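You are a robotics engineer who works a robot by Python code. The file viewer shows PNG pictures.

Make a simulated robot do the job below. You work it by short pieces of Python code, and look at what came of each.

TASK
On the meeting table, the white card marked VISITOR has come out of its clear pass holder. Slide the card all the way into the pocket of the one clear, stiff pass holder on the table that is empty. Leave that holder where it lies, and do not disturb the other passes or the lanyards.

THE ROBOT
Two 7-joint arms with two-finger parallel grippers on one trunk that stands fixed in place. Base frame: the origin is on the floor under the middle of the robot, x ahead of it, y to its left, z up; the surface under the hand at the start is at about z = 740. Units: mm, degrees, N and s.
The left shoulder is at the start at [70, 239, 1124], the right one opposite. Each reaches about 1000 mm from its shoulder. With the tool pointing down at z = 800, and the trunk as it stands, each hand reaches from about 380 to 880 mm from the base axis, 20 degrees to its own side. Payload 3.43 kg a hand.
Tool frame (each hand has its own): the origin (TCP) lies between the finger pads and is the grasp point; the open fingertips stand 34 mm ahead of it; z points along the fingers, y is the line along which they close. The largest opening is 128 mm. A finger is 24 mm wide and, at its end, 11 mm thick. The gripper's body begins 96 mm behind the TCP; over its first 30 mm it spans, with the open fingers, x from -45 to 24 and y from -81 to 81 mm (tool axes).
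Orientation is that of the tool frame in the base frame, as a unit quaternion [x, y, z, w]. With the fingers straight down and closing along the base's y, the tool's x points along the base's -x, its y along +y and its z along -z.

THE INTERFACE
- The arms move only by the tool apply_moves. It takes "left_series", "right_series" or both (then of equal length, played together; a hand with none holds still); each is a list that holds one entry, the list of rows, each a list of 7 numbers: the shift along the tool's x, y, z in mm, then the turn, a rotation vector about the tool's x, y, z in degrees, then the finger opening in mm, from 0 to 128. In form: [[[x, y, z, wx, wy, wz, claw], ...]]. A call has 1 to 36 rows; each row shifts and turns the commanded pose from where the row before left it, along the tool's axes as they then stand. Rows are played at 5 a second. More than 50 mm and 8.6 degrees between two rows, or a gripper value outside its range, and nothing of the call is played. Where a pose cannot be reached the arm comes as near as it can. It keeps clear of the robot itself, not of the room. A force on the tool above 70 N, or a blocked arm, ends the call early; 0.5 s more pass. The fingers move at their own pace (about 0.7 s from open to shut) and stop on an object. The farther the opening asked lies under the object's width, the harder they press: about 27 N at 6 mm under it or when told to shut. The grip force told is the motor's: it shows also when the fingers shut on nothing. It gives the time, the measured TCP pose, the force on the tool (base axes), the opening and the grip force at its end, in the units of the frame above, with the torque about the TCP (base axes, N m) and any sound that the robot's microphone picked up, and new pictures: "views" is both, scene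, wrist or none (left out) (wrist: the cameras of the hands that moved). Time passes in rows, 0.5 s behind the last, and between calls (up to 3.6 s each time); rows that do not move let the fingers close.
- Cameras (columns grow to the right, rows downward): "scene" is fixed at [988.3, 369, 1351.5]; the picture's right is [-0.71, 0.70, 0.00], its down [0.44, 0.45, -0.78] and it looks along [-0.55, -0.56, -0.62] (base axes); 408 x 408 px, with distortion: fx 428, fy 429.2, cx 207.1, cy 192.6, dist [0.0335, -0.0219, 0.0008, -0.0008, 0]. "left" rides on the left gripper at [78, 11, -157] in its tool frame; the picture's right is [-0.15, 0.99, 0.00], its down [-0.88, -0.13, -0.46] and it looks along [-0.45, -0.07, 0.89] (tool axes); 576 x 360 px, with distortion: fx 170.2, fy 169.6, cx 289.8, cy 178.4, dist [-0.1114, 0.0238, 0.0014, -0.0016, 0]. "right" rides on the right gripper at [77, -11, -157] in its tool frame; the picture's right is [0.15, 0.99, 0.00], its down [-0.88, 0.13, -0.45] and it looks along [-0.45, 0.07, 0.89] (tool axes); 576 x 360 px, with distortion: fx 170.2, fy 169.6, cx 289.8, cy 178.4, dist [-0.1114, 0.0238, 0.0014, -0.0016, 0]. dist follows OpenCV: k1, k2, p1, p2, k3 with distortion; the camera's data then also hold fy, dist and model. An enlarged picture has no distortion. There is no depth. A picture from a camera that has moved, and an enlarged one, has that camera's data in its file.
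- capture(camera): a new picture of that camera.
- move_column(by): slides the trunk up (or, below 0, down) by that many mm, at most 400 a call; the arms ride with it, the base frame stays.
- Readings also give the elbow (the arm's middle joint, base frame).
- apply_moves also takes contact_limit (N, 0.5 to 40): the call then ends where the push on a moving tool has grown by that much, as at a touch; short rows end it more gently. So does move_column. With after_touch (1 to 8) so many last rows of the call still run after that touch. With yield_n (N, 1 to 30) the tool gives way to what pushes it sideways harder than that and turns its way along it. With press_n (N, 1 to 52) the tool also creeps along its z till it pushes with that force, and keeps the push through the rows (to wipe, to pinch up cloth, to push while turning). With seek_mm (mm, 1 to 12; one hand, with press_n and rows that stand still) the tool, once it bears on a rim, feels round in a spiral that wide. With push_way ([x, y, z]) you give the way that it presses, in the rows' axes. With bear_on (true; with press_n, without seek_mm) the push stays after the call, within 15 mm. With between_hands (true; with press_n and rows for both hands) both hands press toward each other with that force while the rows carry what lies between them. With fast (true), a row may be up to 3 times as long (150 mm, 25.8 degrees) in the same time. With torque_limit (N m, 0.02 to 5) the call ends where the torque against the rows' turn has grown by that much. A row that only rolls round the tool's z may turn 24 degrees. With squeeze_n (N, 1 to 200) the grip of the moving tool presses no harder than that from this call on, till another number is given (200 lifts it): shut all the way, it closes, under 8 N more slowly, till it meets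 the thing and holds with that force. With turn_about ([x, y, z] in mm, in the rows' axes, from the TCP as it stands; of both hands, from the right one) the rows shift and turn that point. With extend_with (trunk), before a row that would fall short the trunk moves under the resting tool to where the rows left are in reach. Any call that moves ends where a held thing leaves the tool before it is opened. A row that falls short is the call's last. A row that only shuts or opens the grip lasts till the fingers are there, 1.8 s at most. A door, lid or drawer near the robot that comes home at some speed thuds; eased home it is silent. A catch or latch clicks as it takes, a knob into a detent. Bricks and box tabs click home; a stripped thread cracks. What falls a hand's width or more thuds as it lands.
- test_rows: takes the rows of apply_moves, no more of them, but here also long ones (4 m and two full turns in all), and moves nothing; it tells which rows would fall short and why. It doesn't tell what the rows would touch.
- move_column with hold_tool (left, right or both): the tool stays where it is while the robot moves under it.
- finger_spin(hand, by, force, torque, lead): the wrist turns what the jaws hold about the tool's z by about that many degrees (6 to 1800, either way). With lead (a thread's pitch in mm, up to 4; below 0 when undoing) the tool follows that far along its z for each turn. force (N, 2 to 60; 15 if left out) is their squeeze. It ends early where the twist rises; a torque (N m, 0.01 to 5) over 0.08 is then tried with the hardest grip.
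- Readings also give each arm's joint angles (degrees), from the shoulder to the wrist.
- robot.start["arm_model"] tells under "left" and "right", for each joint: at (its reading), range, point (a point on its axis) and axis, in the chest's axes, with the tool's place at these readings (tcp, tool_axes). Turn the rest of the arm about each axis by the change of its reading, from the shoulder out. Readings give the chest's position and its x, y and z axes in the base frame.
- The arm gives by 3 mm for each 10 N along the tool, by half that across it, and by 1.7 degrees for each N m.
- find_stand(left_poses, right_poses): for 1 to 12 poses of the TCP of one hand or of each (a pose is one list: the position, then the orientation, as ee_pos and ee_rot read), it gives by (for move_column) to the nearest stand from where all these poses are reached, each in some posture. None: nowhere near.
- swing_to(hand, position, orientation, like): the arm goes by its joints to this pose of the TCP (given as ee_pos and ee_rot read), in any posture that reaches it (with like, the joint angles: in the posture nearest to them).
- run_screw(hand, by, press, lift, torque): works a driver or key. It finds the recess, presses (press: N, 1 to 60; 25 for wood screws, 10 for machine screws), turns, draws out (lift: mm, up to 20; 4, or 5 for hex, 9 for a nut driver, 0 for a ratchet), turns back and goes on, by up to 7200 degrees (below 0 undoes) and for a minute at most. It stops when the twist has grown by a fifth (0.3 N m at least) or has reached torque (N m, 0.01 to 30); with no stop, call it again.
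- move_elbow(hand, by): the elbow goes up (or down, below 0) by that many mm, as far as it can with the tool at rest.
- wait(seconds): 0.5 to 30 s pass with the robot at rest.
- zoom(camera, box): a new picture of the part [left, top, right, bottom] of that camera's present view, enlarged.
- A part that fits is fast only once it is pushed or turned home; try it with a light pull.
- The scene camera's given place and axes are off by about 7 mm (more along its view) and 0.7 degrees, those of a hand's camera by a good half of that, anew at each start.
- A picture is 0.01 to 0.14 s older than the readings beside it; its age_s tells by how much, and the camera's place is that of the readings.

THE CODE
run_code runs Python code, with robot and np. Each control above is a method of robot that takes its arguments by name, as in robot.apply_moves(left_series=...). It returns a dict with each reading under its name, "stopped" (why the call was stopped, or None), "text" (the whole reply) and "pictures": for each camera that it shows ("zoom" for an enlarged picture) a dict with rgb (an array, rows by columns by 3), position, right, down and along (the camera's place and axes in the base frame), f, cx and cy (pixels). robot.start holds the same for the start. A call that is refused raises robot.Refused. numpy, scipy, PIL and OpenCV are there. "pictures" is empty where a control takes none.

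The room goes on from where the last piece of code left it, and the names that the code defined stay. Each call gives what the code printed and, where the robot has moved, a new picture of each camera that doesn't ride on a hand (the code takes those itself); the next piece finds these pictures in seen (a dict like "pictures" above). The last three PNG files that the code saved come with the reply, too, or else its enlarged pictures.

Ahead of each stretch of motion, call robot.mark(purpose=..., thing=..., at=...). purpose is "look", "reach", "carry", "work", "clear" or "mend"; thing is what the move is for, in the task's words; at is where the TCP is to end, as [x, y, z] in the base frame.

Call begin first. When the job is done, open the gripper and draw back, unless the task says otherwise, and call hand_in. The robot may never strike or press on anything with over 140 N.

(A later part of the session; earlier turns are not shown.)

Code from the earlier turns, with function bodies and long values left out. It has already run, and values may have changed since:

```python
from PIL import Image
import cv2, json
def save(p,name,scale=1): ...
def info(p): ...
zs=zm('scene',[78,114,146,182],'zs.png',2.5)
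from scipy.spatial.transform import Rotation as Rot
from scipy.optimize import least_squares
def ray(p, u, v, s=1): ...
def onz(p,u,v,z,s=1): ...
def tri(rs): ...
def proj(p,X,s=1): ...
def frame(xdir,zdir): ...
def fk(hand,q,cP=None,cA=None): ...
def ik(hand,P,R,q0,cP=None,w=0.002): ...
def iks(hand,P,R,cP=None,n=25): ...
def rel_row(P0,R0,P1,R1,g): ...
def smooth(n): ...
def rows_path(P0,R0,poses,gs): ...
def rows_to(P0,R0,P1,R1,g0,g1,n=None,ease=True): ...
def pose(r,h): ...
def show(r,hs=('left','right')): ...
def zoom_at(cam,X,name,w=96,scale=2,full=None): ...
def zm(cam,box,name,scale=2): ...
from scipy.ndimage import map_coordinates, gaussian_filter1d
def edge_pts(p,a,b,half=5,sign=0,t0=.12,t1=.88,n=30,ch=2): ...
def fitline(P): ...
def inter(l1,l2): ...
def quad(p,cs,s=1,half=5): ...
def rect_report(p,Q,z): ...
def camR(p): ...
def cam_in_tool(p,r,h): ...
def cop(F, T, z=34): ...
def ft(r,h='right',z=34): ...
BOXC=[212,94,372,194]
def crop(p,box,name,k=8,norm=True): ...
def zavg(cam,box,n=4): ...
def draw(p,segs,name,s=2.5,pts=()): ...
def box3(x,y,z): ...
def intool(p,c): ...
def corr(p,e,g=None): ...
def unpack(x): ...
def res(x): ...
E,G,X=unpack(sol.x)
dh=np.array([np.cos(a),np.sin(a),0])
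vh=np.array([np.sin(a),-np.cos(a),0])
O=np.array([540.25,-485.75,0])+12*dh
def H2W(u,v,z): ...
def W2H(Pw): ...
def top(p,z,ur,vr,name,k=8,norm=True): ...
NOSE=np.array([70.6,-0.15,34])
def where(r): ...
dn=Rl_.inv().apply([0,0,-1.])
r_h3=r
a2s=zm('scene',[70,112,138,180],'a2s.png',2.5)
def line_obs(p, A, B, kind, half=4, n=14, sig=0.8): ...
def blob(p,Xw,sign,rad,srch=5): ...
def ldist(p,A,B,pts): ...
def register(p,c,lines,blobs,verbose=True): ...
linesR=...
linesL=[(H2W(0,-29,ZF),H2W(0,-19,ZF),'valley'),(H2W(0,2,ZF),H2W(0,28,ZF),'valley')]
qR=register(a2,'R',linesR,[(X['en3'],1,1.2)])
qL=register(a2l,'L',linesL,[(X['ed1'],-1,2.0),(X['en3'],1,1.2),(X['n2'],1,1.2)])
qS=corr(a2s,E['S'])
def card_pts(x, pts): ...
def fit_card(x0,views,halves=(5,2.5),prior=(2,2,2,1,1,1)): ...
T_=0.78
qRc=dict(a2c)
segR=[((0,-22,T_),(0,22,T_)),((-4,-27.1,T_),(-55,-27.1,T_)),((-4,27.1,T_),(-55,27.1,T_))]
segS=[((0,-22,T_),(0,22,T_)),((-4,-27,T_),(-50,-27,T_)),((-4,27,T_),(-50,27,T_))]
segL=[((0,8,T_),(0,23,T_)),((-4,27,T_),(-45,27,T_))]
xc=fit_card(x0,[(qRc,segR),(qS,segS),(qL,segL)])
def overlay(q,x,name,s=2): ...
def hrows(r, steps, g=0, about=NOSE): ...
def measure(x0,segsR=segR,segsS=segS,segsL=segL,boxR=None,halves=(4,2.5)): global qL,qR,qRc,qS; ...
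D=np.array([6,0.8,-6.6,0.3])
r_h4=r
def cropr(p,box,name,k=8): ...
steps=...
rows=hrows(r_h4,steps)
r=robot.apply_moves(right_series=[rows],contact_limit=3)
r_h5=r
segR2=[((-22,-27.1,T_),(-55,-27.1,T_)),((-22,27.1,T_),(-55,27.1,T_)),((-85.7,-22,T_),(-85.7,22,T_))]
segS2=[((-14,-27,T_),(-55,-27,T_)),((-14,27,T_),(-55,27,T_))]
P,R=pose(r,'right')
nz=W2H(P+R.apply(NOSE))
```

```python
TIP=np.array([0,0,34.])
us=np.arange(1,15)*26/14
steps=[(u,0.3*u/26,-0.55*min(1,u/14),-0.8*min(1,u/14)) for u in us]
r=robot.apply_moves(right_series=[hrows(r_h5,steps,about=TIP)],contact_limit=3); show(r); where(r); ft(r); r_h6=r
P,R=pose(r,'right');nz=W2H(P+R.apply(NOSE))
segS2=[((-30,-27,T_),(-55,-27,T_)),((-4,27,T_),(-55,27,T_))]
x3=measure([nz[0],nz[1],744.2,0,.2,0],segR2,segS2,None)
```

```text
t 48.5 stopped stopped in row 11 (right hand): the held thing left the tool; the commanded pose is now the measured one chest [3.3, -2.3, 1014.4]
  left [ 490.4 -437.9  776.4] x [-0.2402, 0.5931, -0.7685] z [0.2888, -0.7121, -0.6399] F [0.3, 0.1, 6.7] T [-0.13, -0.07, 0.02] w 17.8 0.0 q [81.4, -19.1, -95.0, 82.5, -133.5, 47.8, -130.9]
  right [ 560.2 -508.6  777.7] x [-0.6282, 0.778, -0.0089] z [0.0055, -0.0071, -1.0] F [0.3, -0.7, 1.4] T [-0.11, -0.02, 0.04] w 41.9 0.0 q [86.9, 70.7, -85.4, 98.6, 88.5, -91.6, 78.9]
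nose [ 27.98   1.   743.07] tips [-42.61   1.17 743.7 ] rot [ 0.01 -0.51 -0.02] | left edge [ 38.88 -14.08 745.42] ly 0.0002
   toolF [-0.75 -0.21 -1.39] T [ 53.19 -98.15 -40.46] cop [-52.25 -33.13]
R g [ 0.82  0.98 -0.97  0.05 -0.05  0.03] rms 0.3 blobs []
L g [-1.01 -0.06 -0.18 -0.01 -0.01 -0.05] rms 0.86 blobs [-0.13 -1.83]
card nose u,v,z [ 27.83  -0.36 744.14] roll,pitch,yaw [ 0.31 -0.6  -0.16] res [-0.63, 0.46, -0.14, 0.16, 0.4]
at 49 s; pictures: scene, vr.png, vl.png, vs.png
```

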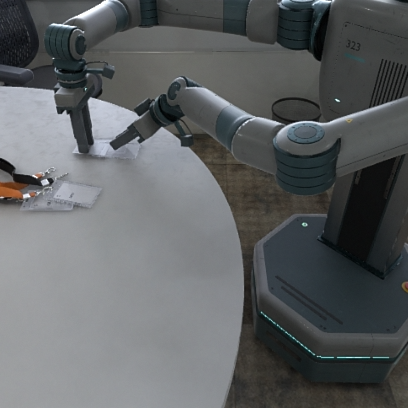

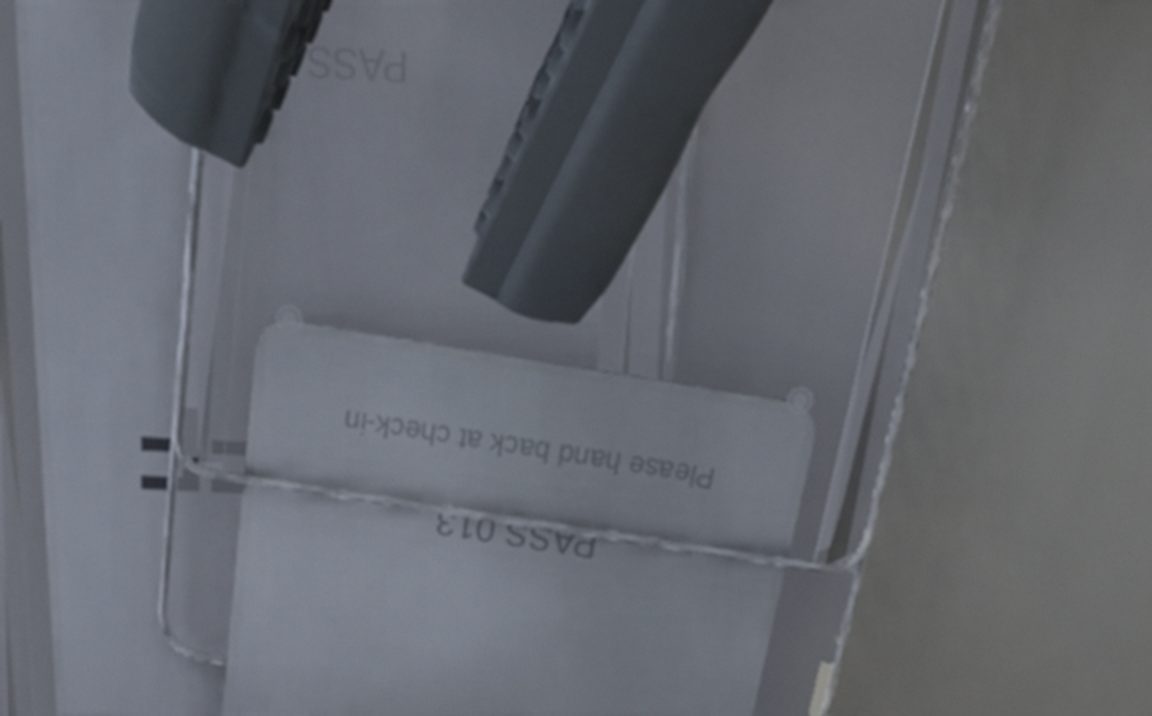

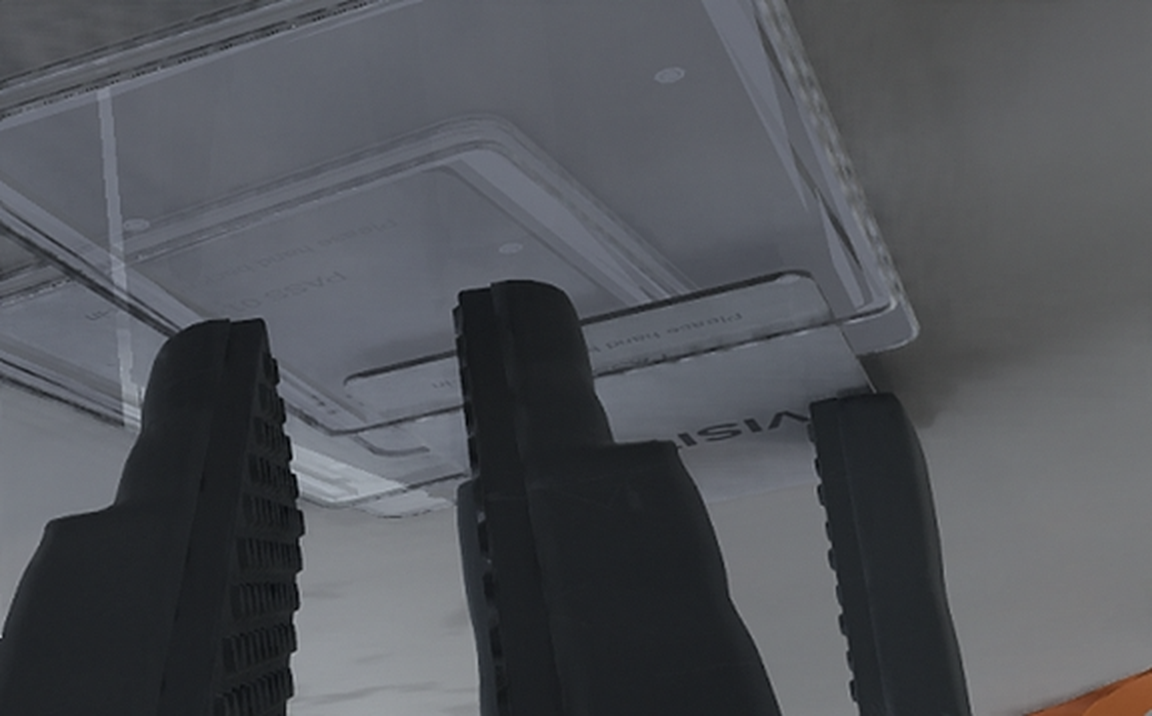

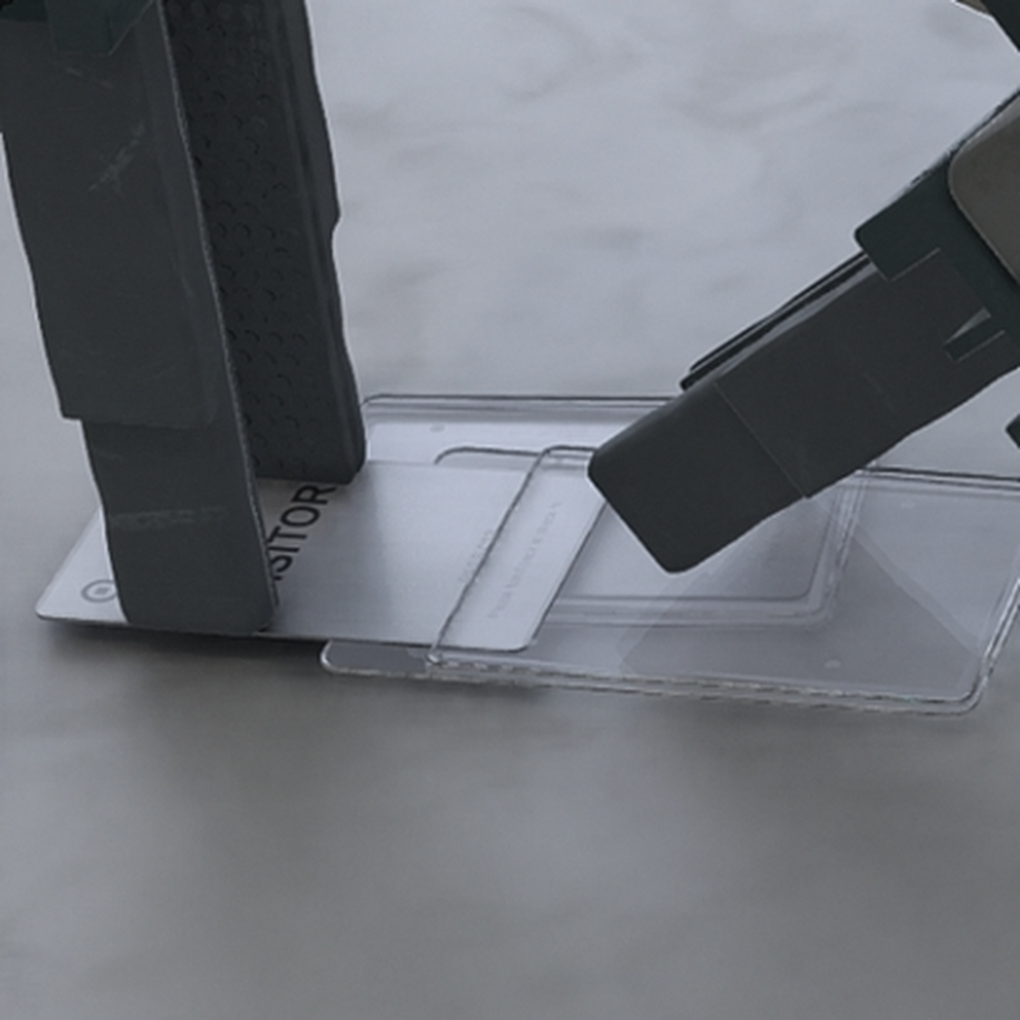

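```python
segR3=[((0,-20,T_),(0,20,T_)),((-20,-27.1,T_),(-42,-27.1,T_)),((-4,27.1,T_),(-42,27.1,T_))]
segS3=[((-20,-27,T_),(-45,-27,T_)),((-4,27,T_),(-38,27,T_)),((-85.6,2,T_),(-85.6,22,T_)),((-74,27,T_),(-82,27,T_))]
x3=fit_card(np.array([14.6,-.4,744.3,0,-.6,0]),[(qRc,segR3),(qS,segS3)])
ur=x3[0]-85.6
robot.mark(purpose='mend',thing='VISITOR card (get behind its rear edge)',at=H2W(ur-15,0,776.5).tolist())
du=(ur-15.5)-(-42.7)
steps=[(0,0,1.5,0),(-1,0,3.5,0),(du*.15,-.2,5,-.1),(du*.4,-.4,5.5,-.2),(du*.65,-.5,5.5,-.3),(du*.87,-.6,5,-.4),(du*.98,-.6,3.8,-.4),(du,-.6,2,-.4),(du,-.6,0.3,-.4),(du,-.6,-1,-.4),(du,-.6,-1.5,-.4)]
gs=[42,42,36,28,20,20,20,20,20,20,20]
r=robot.apply_moves(right_series=[hrows(r_h6,steps,gs,about=TIP)]); show(r); where(r); ft(r); r_h7=r
def look():
    global qR,qL,qS,qRc
    pr=zoom_at('right',H2W(12,0,745),None,96); pl=zoom_at('left',H2W(0,0,745),None,96); ps=zm('scene',[58,112,126,180],None)
    qR=register(pr,'R',linesR,[]); qL=register(pl,'L',linesL,[],False); qS=corr(ps,E['S'])
    qRc=dict(zm('right',BOXC,None)); qRc.update({k:qR[k] for k in ('position','right','down','along')})
    save(qRc,'vr.png',2);save(pl,'vl.png',2);save(ps,'vs.png',2.5)
look()
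segS3=[((-20,-27,T_),(-70,-27,T_)),((-4,27,T_),(-78,27,T_))]
segR3=[((0,-20,T_),(0,20,T_)),((-35,-27.1,T_),(-80,-27.1,T_)),((-25,27.1,T_),(-80,27.1,T_)),((-85.7,-22,T_),(-85.7,22,T_))]
x4=fit_card(x3,[(qRc,segR3[1:]),(qR,segR3[:1]),(qS,segS3)])
```

```text
card nose u,v,z [ 14.83  -0.37 743.67] roll,pitch,yaw [ 0.69  0.22 -0.23] res [-0.05, -0.55, 0.49, 0.19, 0.13, 0.04, 0.08]
t 52.0 stopped None chest [3.5, -2.4, 1014.3]
  left [ 490.8 -437.4  776.5] x [-0.2407, 0.5958, -0.7662] z [0.2855, -0.7111, -0.6426] F [0.9, -0.8, 4.6] T [-0.1, -0.03, 0.0] w 17.8 0.0 q [81.5, -19.1, -95.0, 82.5, -133.4, 47.8, -131.0]
  right [ 586.3 -543.5  777.1] x [-0.6282, 0.778, 0.0] z [0.0, 0.0, -1.0] F [-1.1, -0.5, 0.0] T [0.0, 0.03, 0.0] w 21.1 0.0 q [86.4, 68.6, -84.6, 89.0, 88.4, -91.9, 71.3]
nose [-15.26  -0.6  743.1 ] tips [-85.86  -0.43 743.1 ] rot [ 0.    0.   -0.02] | left edge [ 39.15 -13.51 745.46] ly -0.0011
   toolF [ 0.3  -1.17  0.  ] T [23.34 18.85  0.  ] cop None
R g [-0.4   0.44  6.8   0.02  0.02  0.07] rms 0.66 blobs []
card nose u,v,z [ 14.18   2.18 745.61] roll,pitch,yaw [0.58 0.05 2.  ] res [3.09, -1.18, 0.01, 0.02, 0.08, -0.4]
at 52 s; pictures: scene, vr.png, vl.png, vs.png
```

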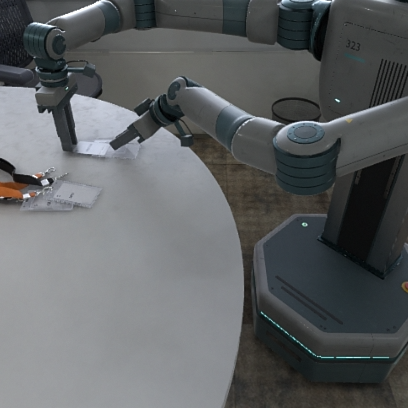

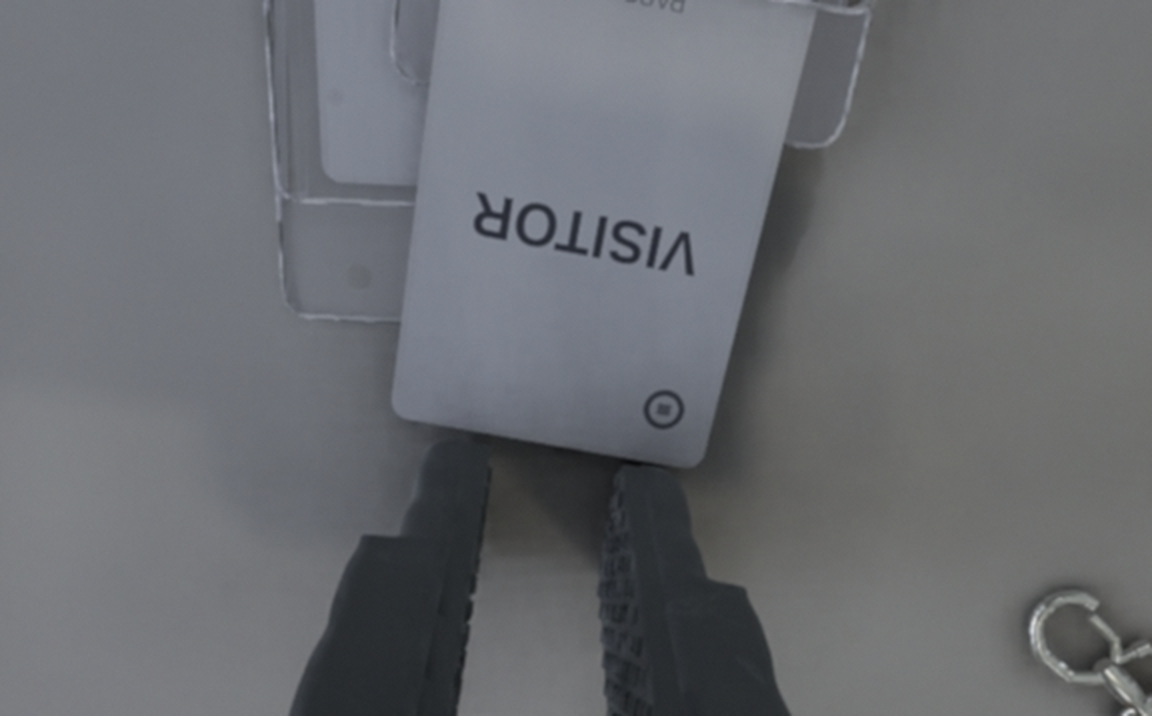

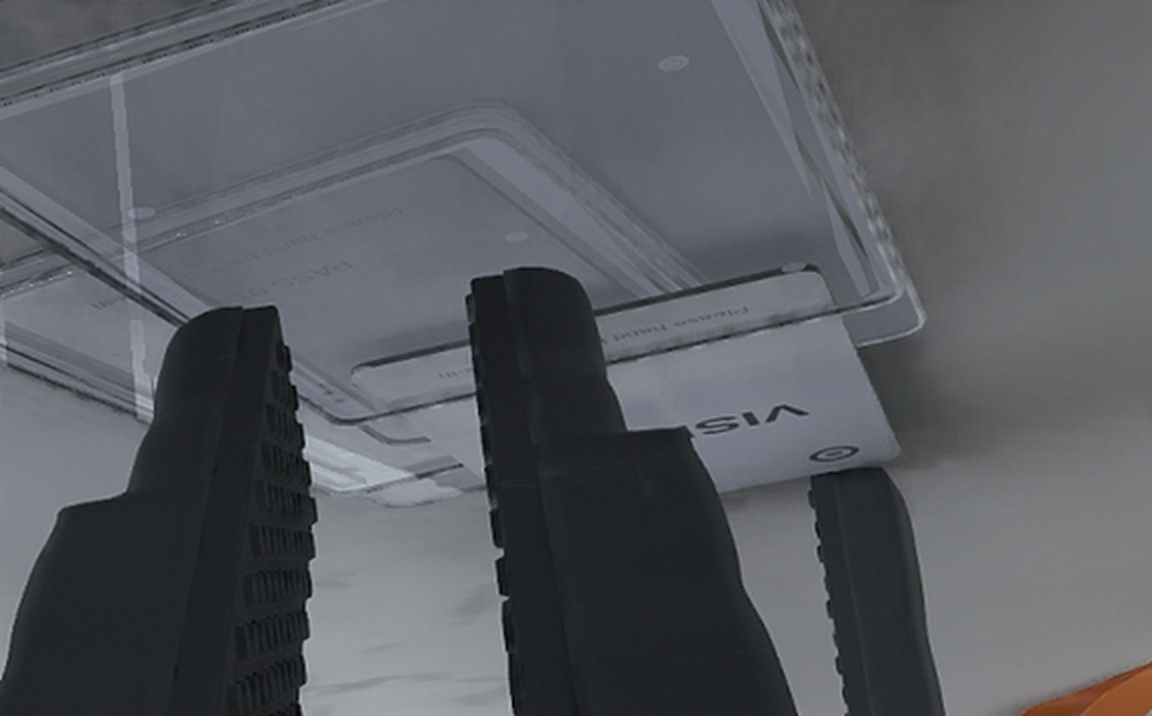

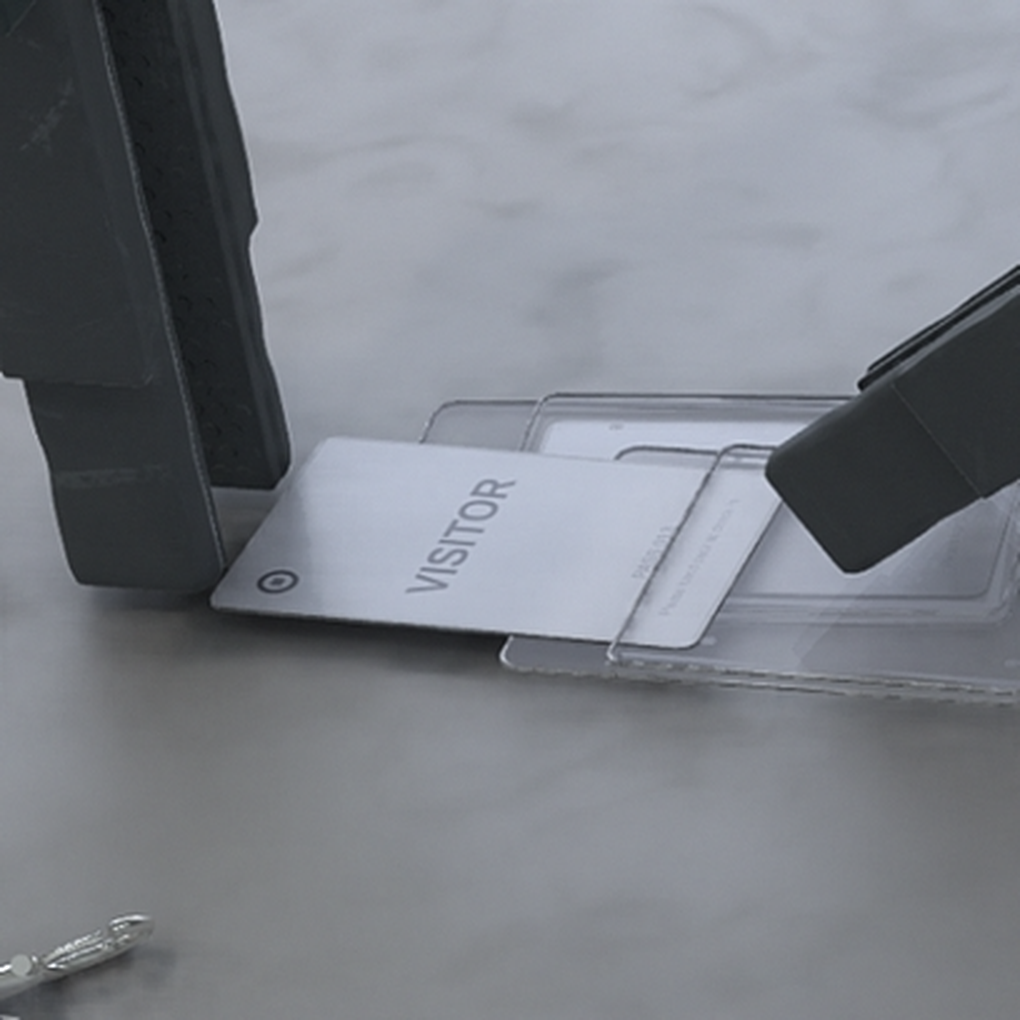

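```python
def register(p,c,lines,blobs,verbose=True):
    # coarse search over image shift, then refine
    q=corr(p,E[c]);im=np.asarray(p['rgb'],float).mean(2)
    rid=cv2.GaussianBlur(im,(0,0),1.2)-cv2.GaussianBlur(im,(0,0),3.0)
    sc_=0;gx,gy=np.meshgrid(np.arange(-14,14.1,.5),np.arange(-14,14.1,.5))
    for A,B,k in lines:
        for uv in proj(q,np.linspace(A,B,25)): sc_=sc_+(1 if k=='ridge' else -1)*map_coordinates(rid,[gy+uv[1],gx+uv[0]],order=1)
    if c=='L': sc_=sc_-1e3*np.abs(gx)
    i=np.argmax(sc_);sh=np.array([gx.ravel()[i],gy.ravel()[i]]);Xs=np.array([l[0] for l in lines]+[l[1] for l in lines]);tg=proj(q,Xs)+sh
    sig=np.array([.8,.8,.8,.12,.12,.12])
    g=least_squares(lambda g:np.r_[g/sig,(proj(corr(p,E[c],g),Xs)-tg).mean(0)*5],np.zeros(6)).x
    for half in (3,2):
        q=corr(p,E[c],g)
        LO=[(A,B,line_obs(q,A,B,k,half)) for A,B,k in lines]
        BO=[(Xw,blob(q,Xw,sg,rad,half)[0]) for Xw,sg,rad in blobs]
        def f(g):
            q=corr(p,E[c],g);o=list(g/sig)
            for A,B,pts in LO: o+=list(ldist(q,A,B,pts)/1.0)
            for Xw,uv in BO: o+=list((proj(q,Xw)[0]-uv)/0.4)
            return np.array(o)
        s=least_squares(f,g,loss='soft_l1');g=s.x
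    if verbose: print(c,'g',g,'rms',np.sqrt(np.mean(s.fun[6:]**2)).round(2))
    return corr(p,E[c],g)
def tool_from_cam(q):
    qt=corr(intool(q,'R'),E['R']);R=camR(q)*camR(qt).inv();return np.array(q['position'])-R.apply(qt['position']),R
look()
x4=fit_card(np.array([13.8,0,744.2,0,0,0.5]),[(qRc,segR3[1:]),(qR,segR3[:1]),(qS,segS3)])
Pt,Rt=tool_from_cam(qR);print('tips by cam',W2H(Pt+Rt.apply(TIP)))
w=21.1
def finger_segs(Pt,Rt,w):
    return [(Pt+Rt.apply([[-11.75,s*(w/2+1.2),20],[-11.75,s*(w/2+1.2),34],[11.75,s*(w/2+1.2),34],[11.75,s*(w/2+1.2),20],[11.75,s*(w/2+1.2),34],[11.75,s*(w/2+9),34]]),(255,0,0)) for s in (-1,1)]
def tip_height(Pt,Rt,w,xr=(-2,10)):
    A,B=Pt+Rt.apply([[xr[0],-(w/2+1.2),34],[xr[1],-(w/2+1.2),34]]);pts=line_obs(qS,A,B,1,4,5)
    d0=np.median(ldist(qS,A,B,pts));d1=np.median(ldist(qS,A+[0,0,1],B+[0,0,1],pts));zs_=(A[2]+B[2])/2+d0/(d0-d1)
    A,B=Pt+Rt.apply([[11.75,w/2+2,34],[11.75,w/2+5,34]]);pts=line_obs(qL,A,B,-1,6,3)
    d0=np.median(ldist(qL,A,B,pts));d1=np.median(ldist(qL,A+[0,0,1],B+[0,0,1],pts));zl_=(A[2]+B[2])/2+d0/(d0-d1)
    print('tip z scene',round(zs_,2),'left',round(zl_,2))
tip_height(Pt,Rt,w,(2,10))
draw(qS,finger_segs(Pt,Rt,w),'o1.png',2.5);save(qR,'o2.png',2)
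```

```text
R g [-1.45  0.08 -2.27 -0.    0.06  0.  ] rms 0.43
card nose u,v,z [ 13.75  -0.24 744.23] roll,pitch,yaw [ 0.38 -0.53  1.71] res [-0.48, 0.21, -0.68, 0.25, 0.49, 0.28]
tips by cam [-85.98  -0.48 742.39]
tip z scene 744.46 left 741.61
at 52 s; pictures: vs.png, o1.png, o2.png
```

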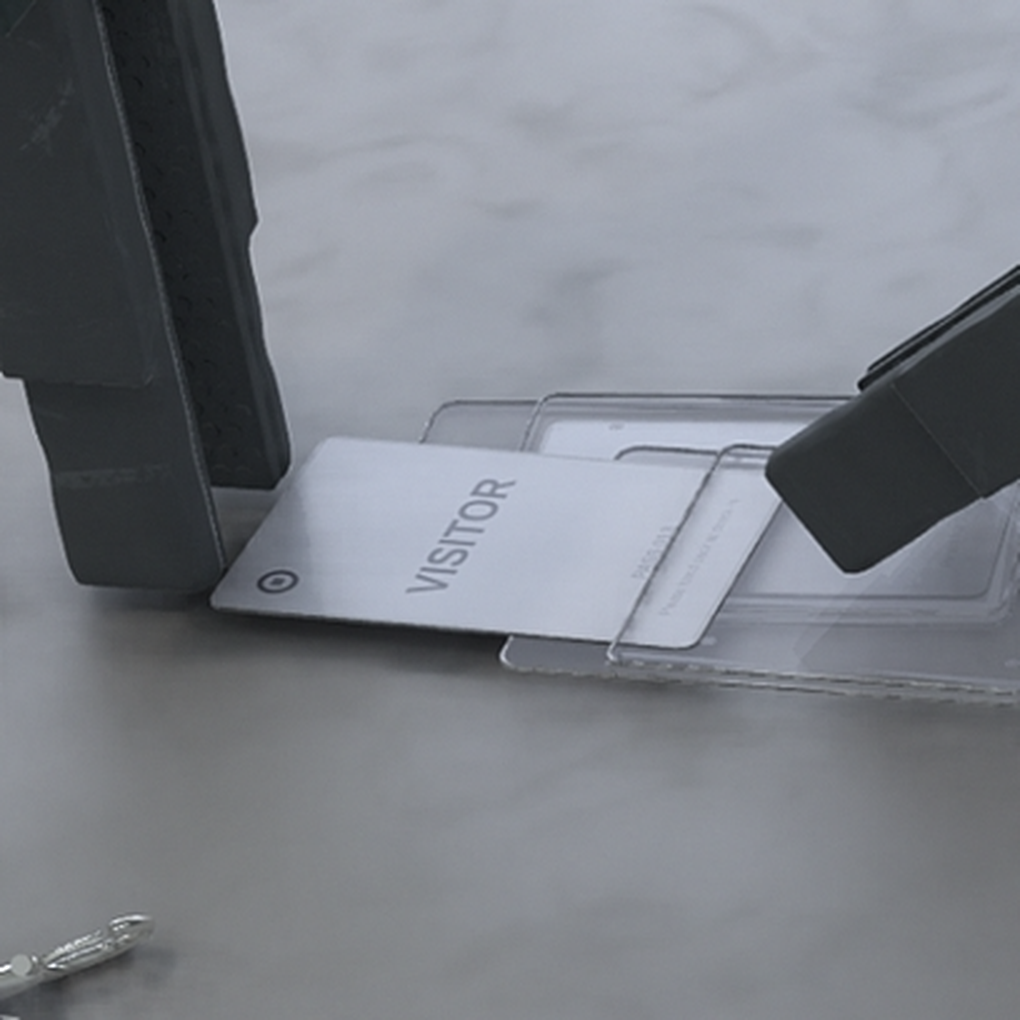

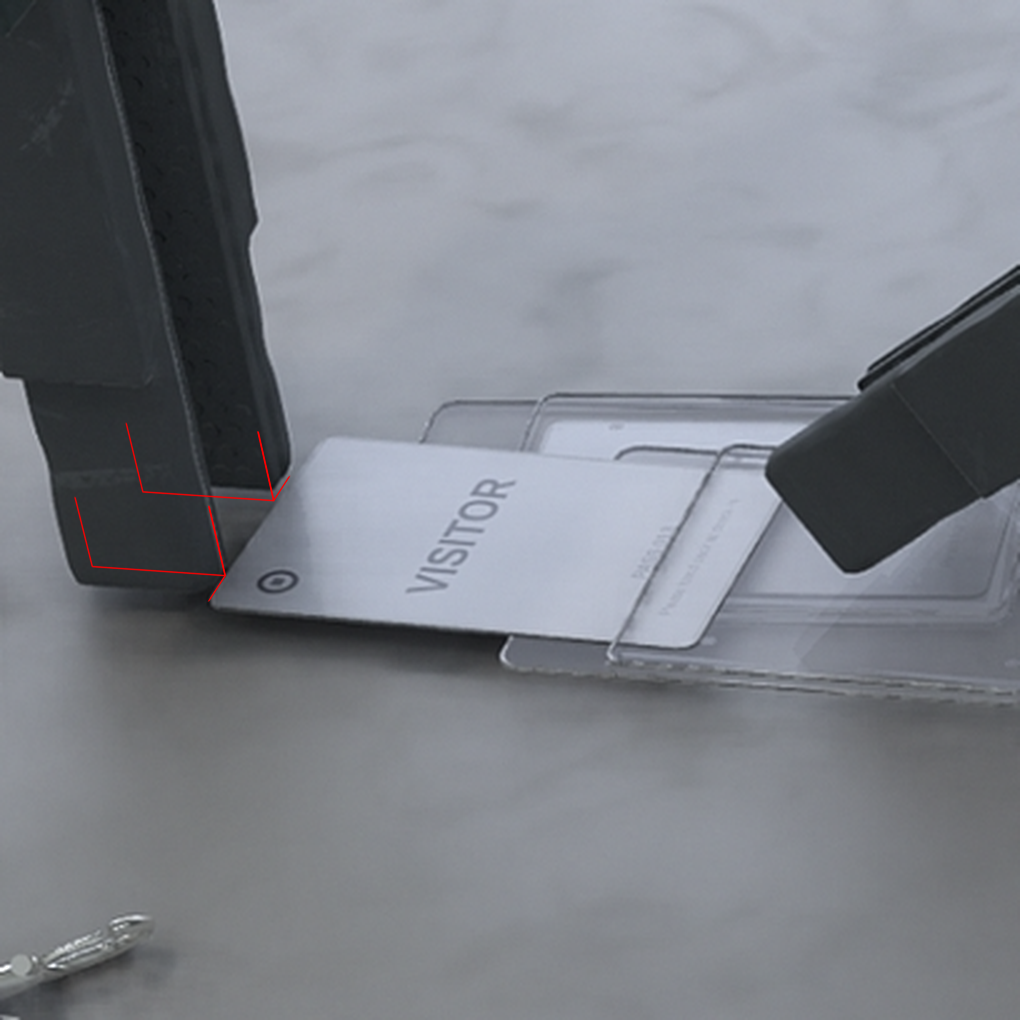

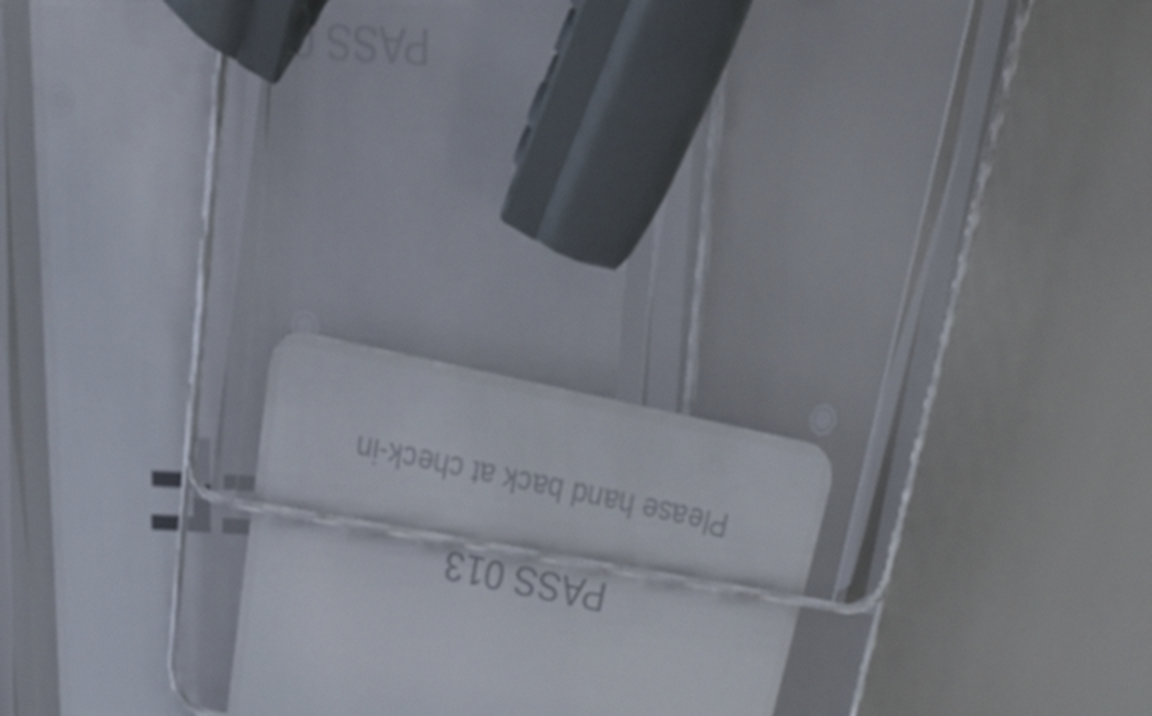

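```python
def onv(q,uv,v,s):
    o,d=ray(q,*uv,s);t=(v-(o-O)@vh)/(d@vh);return W2H(o+d*t)
def onu(q,uv,u,s):
    o,d=ray(q,*uv,s);t=(u-(o-O)@dh)/(d@dh);return W2H(o+d*t)
qS0=corr(a2s,E['S'])
print('h3',onv(qS0,(143,398),-0.9-28,2.5),'true',751.4+70.6*np.sin(np.radians(1.1))-.2)
print('h4',onv(qS0,(181,436),0.5-28,2.5),'true',744.75+59*np.sin(np.radians(1.5)))
print('h5',onv(qS0,(259,444),-0.6-28,2.5),'true',743.9+59*np.sin(np.radians(.92)))
print('h6',onv(qS0,(348,484),-0.1-22.15,2.5),'true',744.6)
print('now',onv(qS,(273,489),-0.48-11.75,2.5))
ff=zoom_at('right',Pt+Rt.apply([10,0,34]),'k1.png',96)
qt=corr(intool(ff,'R'),E['R'])
draw(qt,[(np.array([[-11.75,s*(w/2+1.2),34],[11.75,s*(w/2+1.2),34],[11.75,s*(w/2+9),34]]),(255,0,0)) for s in (-1,1)],'k1.png',2)
crop(qS,[15,165,145,260],'k2.png',9)
cropr(qL,[350,200,480,270],'k3.png',9)
```

```text
h3 [-69.32 -28.9  753.38] true 752.555339433418
h4 [-63.18 -27.5  746.96] true 746.2944399501645
h5 [-49.72 -28.6  745.67] true 744.8473240089531
h6 [-32.05 -22.25 742.85] true 744.6
now [-73.82 -12.23 744.75]
at 52 s; pictures: k1.png, k2.png, k3.png
```

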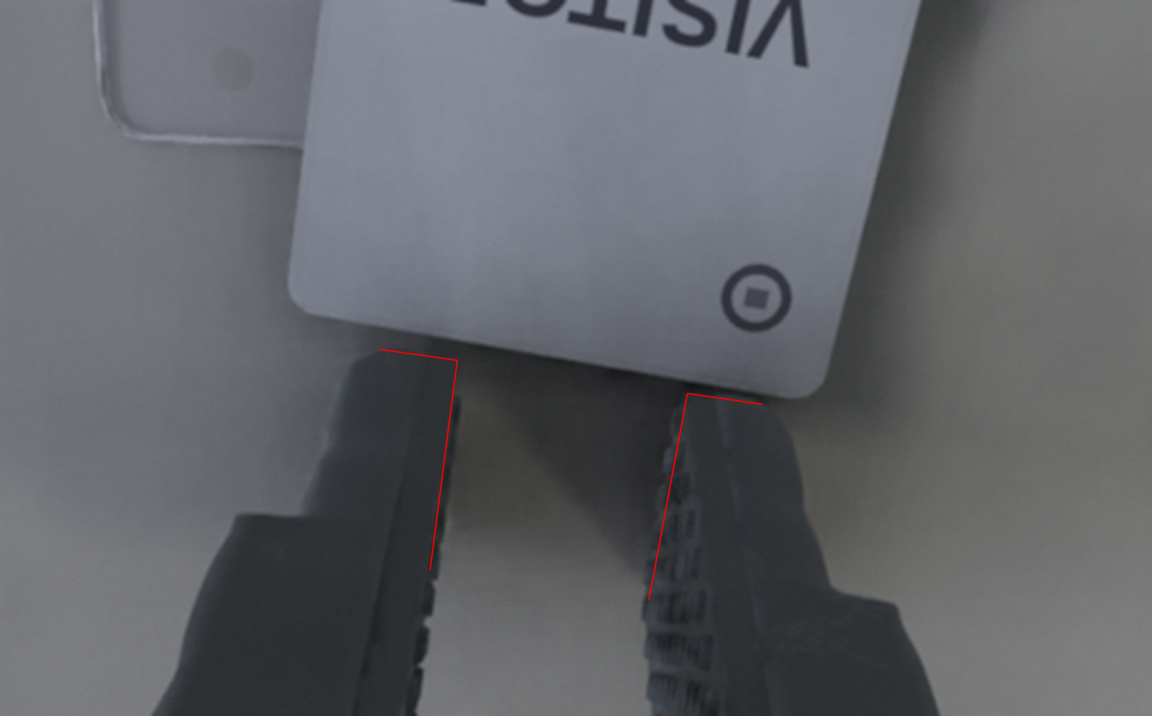

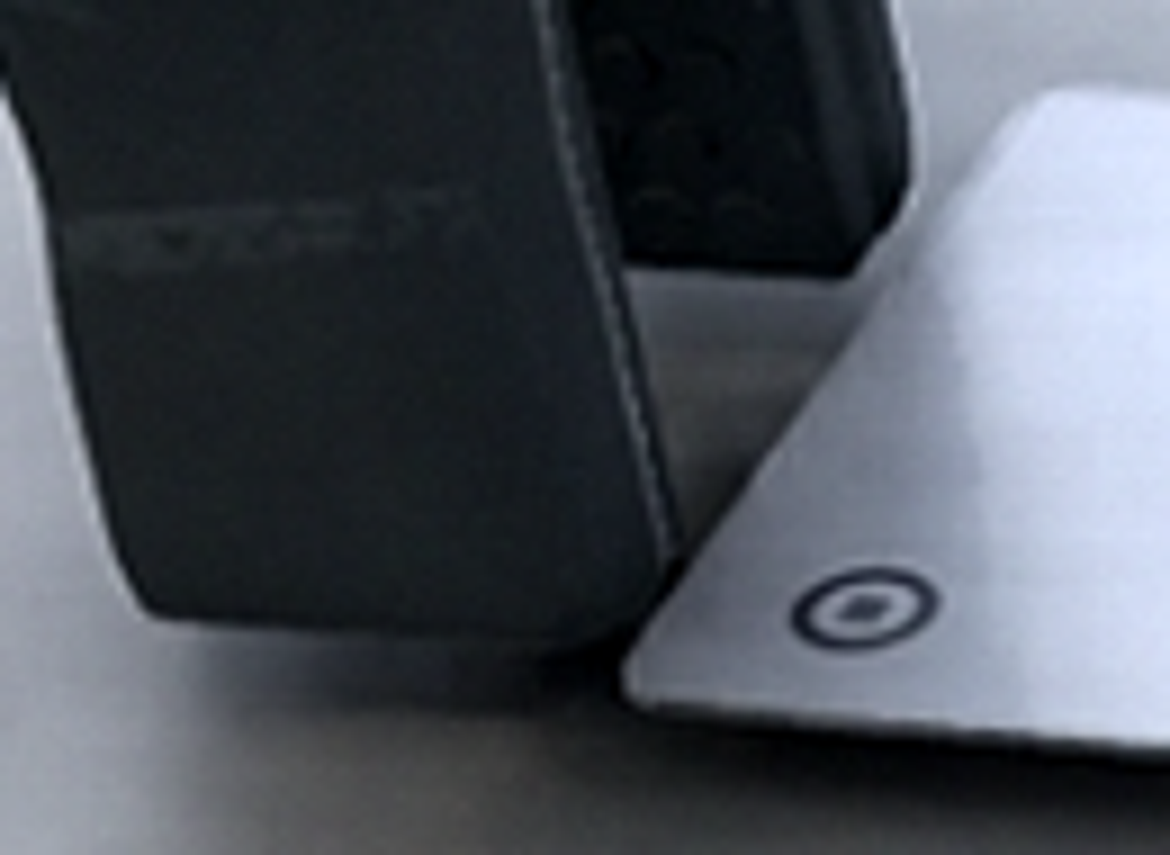

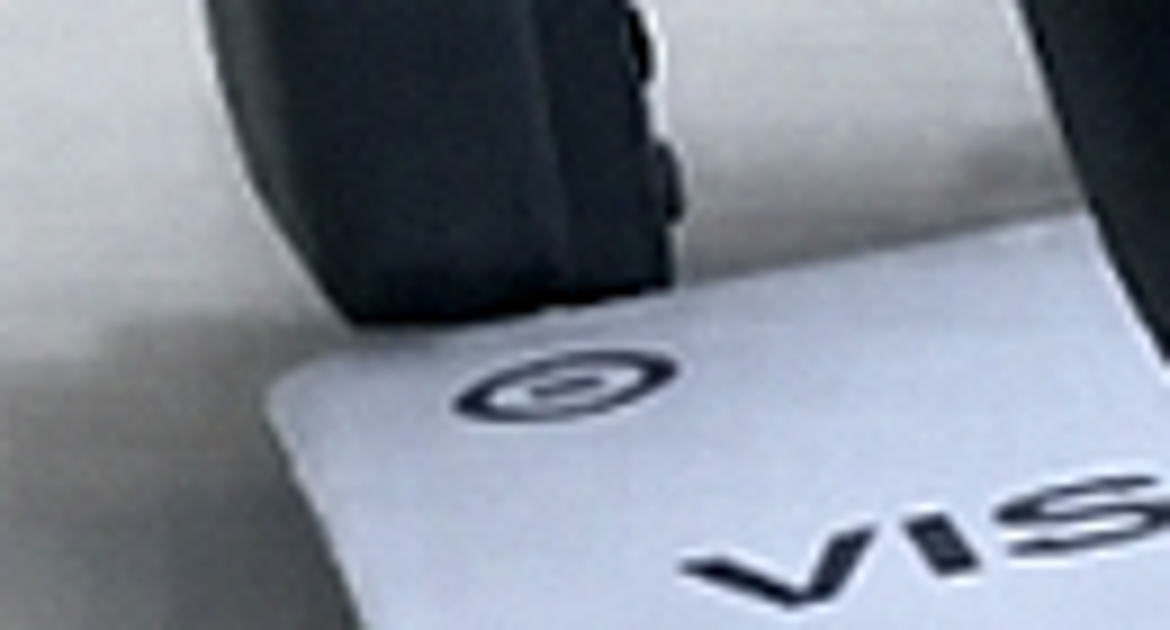

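```python
robot.mark(purpose='work',thing='VISITOR card into the empty pass holder',at=H2W(-12,0,778).tolist())
r=robot.apply_moves(left_series=[[[0,0,0,0,0,0,18]]*4],press_n=13,push_way=dn.tolist(),bear_on=True); show(r,['left'])
steps=[(0,-.6,-.5,0),(0.2,-1.3,-1.1,0),(0.6,-1.8,-1.5,0),(1.2,-1.8,-1.5,0),(1.8,-1.3,-1.5,0),(2.4,-.7,-1.5,0),(3,-.1,-1.5,0),(3.7,.4,-1.5,0)]+[(u,.4,-1.5,0) for u in (4.5,5.5,6.5,7.5,9,10.5,12)]
r=robot.apply_moves(right_series=[hrows(r,steps,20,about=TIP)],contact_limit=8); show(r); where(r); ft(r); r_h8=r
look()
Pt,Rt=tool_from_cam(qR);tp=W2H(Pt+Rt.apply(TIP));print('tips by cam',tp); w=r['right_gripper_width']; tip_height(Pt,Rt,w,(3,10))
save(qR,'vl.png',2)
```

```text
t 52.9 stopped None chest [3.5, -2.8, 1015.3]
  left [ 490.3 -437.9  776.2] x [-0.2365, 0.5909, -0.7713] z [0.2865, -0.7161, -0.6365] F [0.3, -0.2, 12.5] T [-0.21, -0.13, 0.05] w 17.8 0.1 q [81.2, -19.1, -95.0, 82.5, -134.0, 47.6, -130.8]
t 56.3 stopped None chest [3.6, -3.1, 1015.2]
  left [ 490.1 -438.1  776.1] x [-0.2369, 0.5899, -0.772] z [0.2854, -0.7173, -0.6357] F [0.1, -0.1, 12.6] T [-0.23, -0.08, 0.0] w 17.8 0.1 q [81.2, -19.0, -95.0, 82.6, -134.1, 47.5, -130.7]
  right [ 579.4 -534.3  776.3] x [-0.6282, 0.778, -0.0053] z [0.0019, -0.0053, -1.0] F [2.1, -1.7, 0.0] T [-0.11, -0.06, 0.01] w 21.2 0.4 q [86.0, 69.2, -84.4, 91.7, 88.1, -91.6, 73.5]
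nose [ -3.95  -0.26 741.92] tips [-74.55  -0.08 742.3 ] rot [ 0.11 -0.31 -0.02] | left edge [ 38.8  -14.64 745.22] ly -0.0016
   toolF [-2.64  0.57  0.01] T [  22.37 -123.3    -9.89] cop None
R g [-1.96  0.45 -1.13  0.03  0.08 -0.26] rms 0.87
tips by cam [-71.85  -0.75 740.35]
tip z scene 741.85 left 742.09
at 56 s; pictures: scene, vr.png, vs.png, vl.png
```

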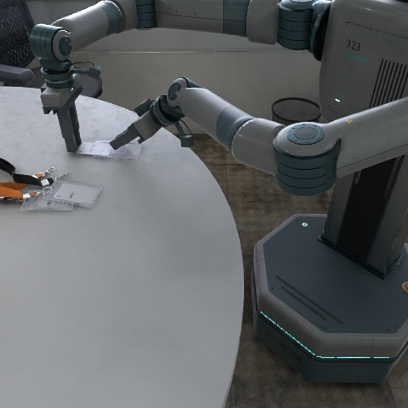

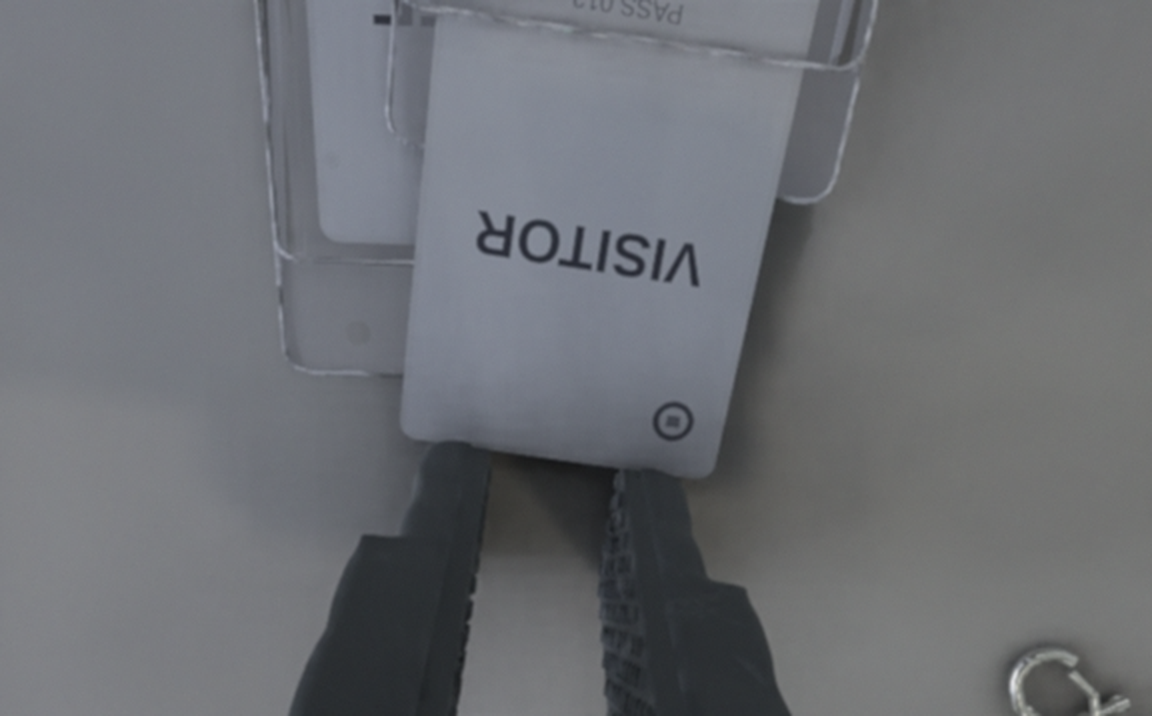

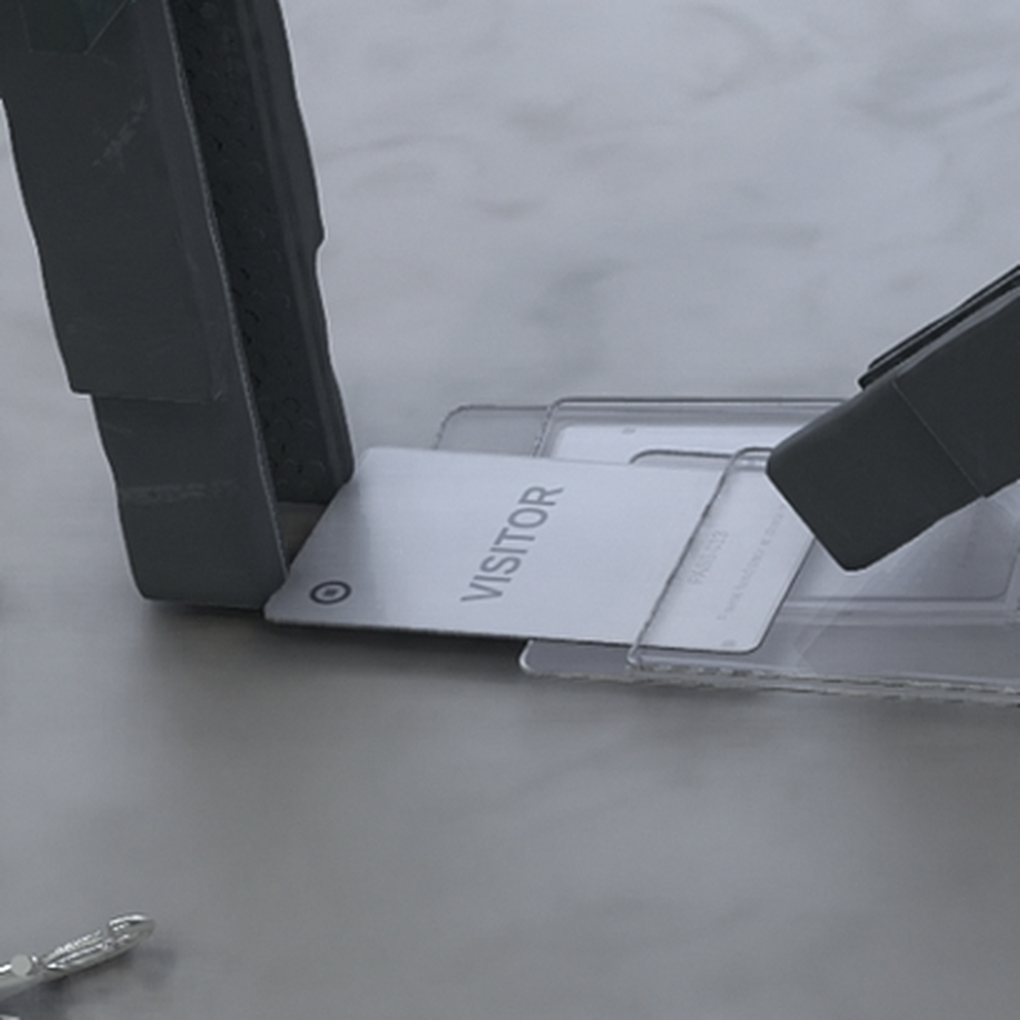

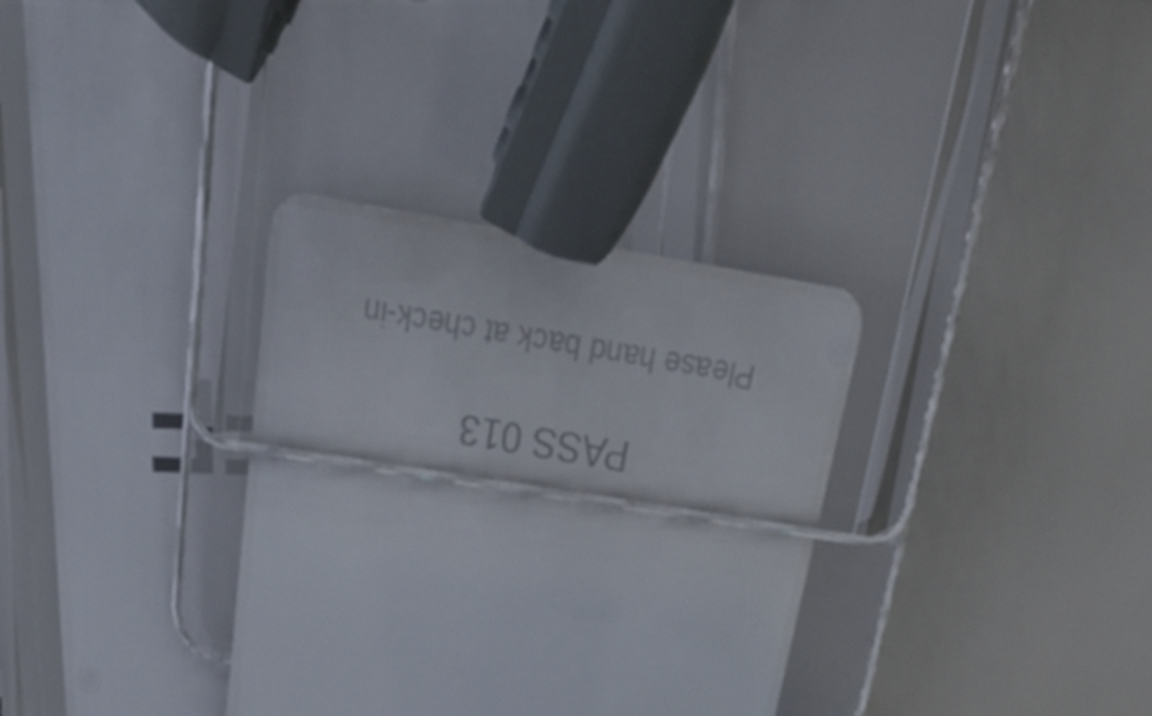

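```python
O0,dh0,vh0=O.copy(),dh.copy(),vh.copy()
ps=zm('scene',[78,114,146,182],None); qS1=corr(ps,E['S']); qS00=corr(zs,E['S'])
def ortho(p,z,ur,vr,k=4):
    us=np.arange(ur[1],ur[0],-1/k);vs=np.arange(vr[0],vr[1],1/k);V,U=np.meshgrid(vs,us)
    Pw=O0+U.reshape(-1,1)*dh0+V.reshape(-1,1)*vh0+[0,0,z];uv=proj(p,Pw).reshape(*U.shape,2).astype(np.float32)
    return cv2.remap(np.asarray(p['rgb']).astype(np.float32),uv[...,0],uv[...,1],cv2.INTER_CUBIC)
A_=np.asarray(zs['rgb'],float).mean(2);B_=np.asarray(ps['rgb'],float).mean(2)
nm=lambda a:np.clip((a-np.median(a))*2.2+150,0,255)
Image.fromarray(np.stack([nm(A_),nm(B_),nm(B_)],2).astype(np.uint8)[110:310]).resize((1428,700),Image.BICUBIC).save('k1.png')
ps2=zm('scene',[58,112,126,180],None)
A_=np.asarray(qS['rgb'],float).mean(2);B_=np.asarray(ps2['rgb'],float).mean(2)
Image.fromarray(np.stack([nm(A_),nm(B_),nm(B_)],2).astype(np.uint8)[110:310]).resize((1428,700),Image.BICUBIC).save('k2.png')
save(qL,'k3.png',2)
print(robot.capture(camera='scene')['text'][:600])
```

```text
taken
at 56 s; pictures: k1.png, k2.png, k3.png
```

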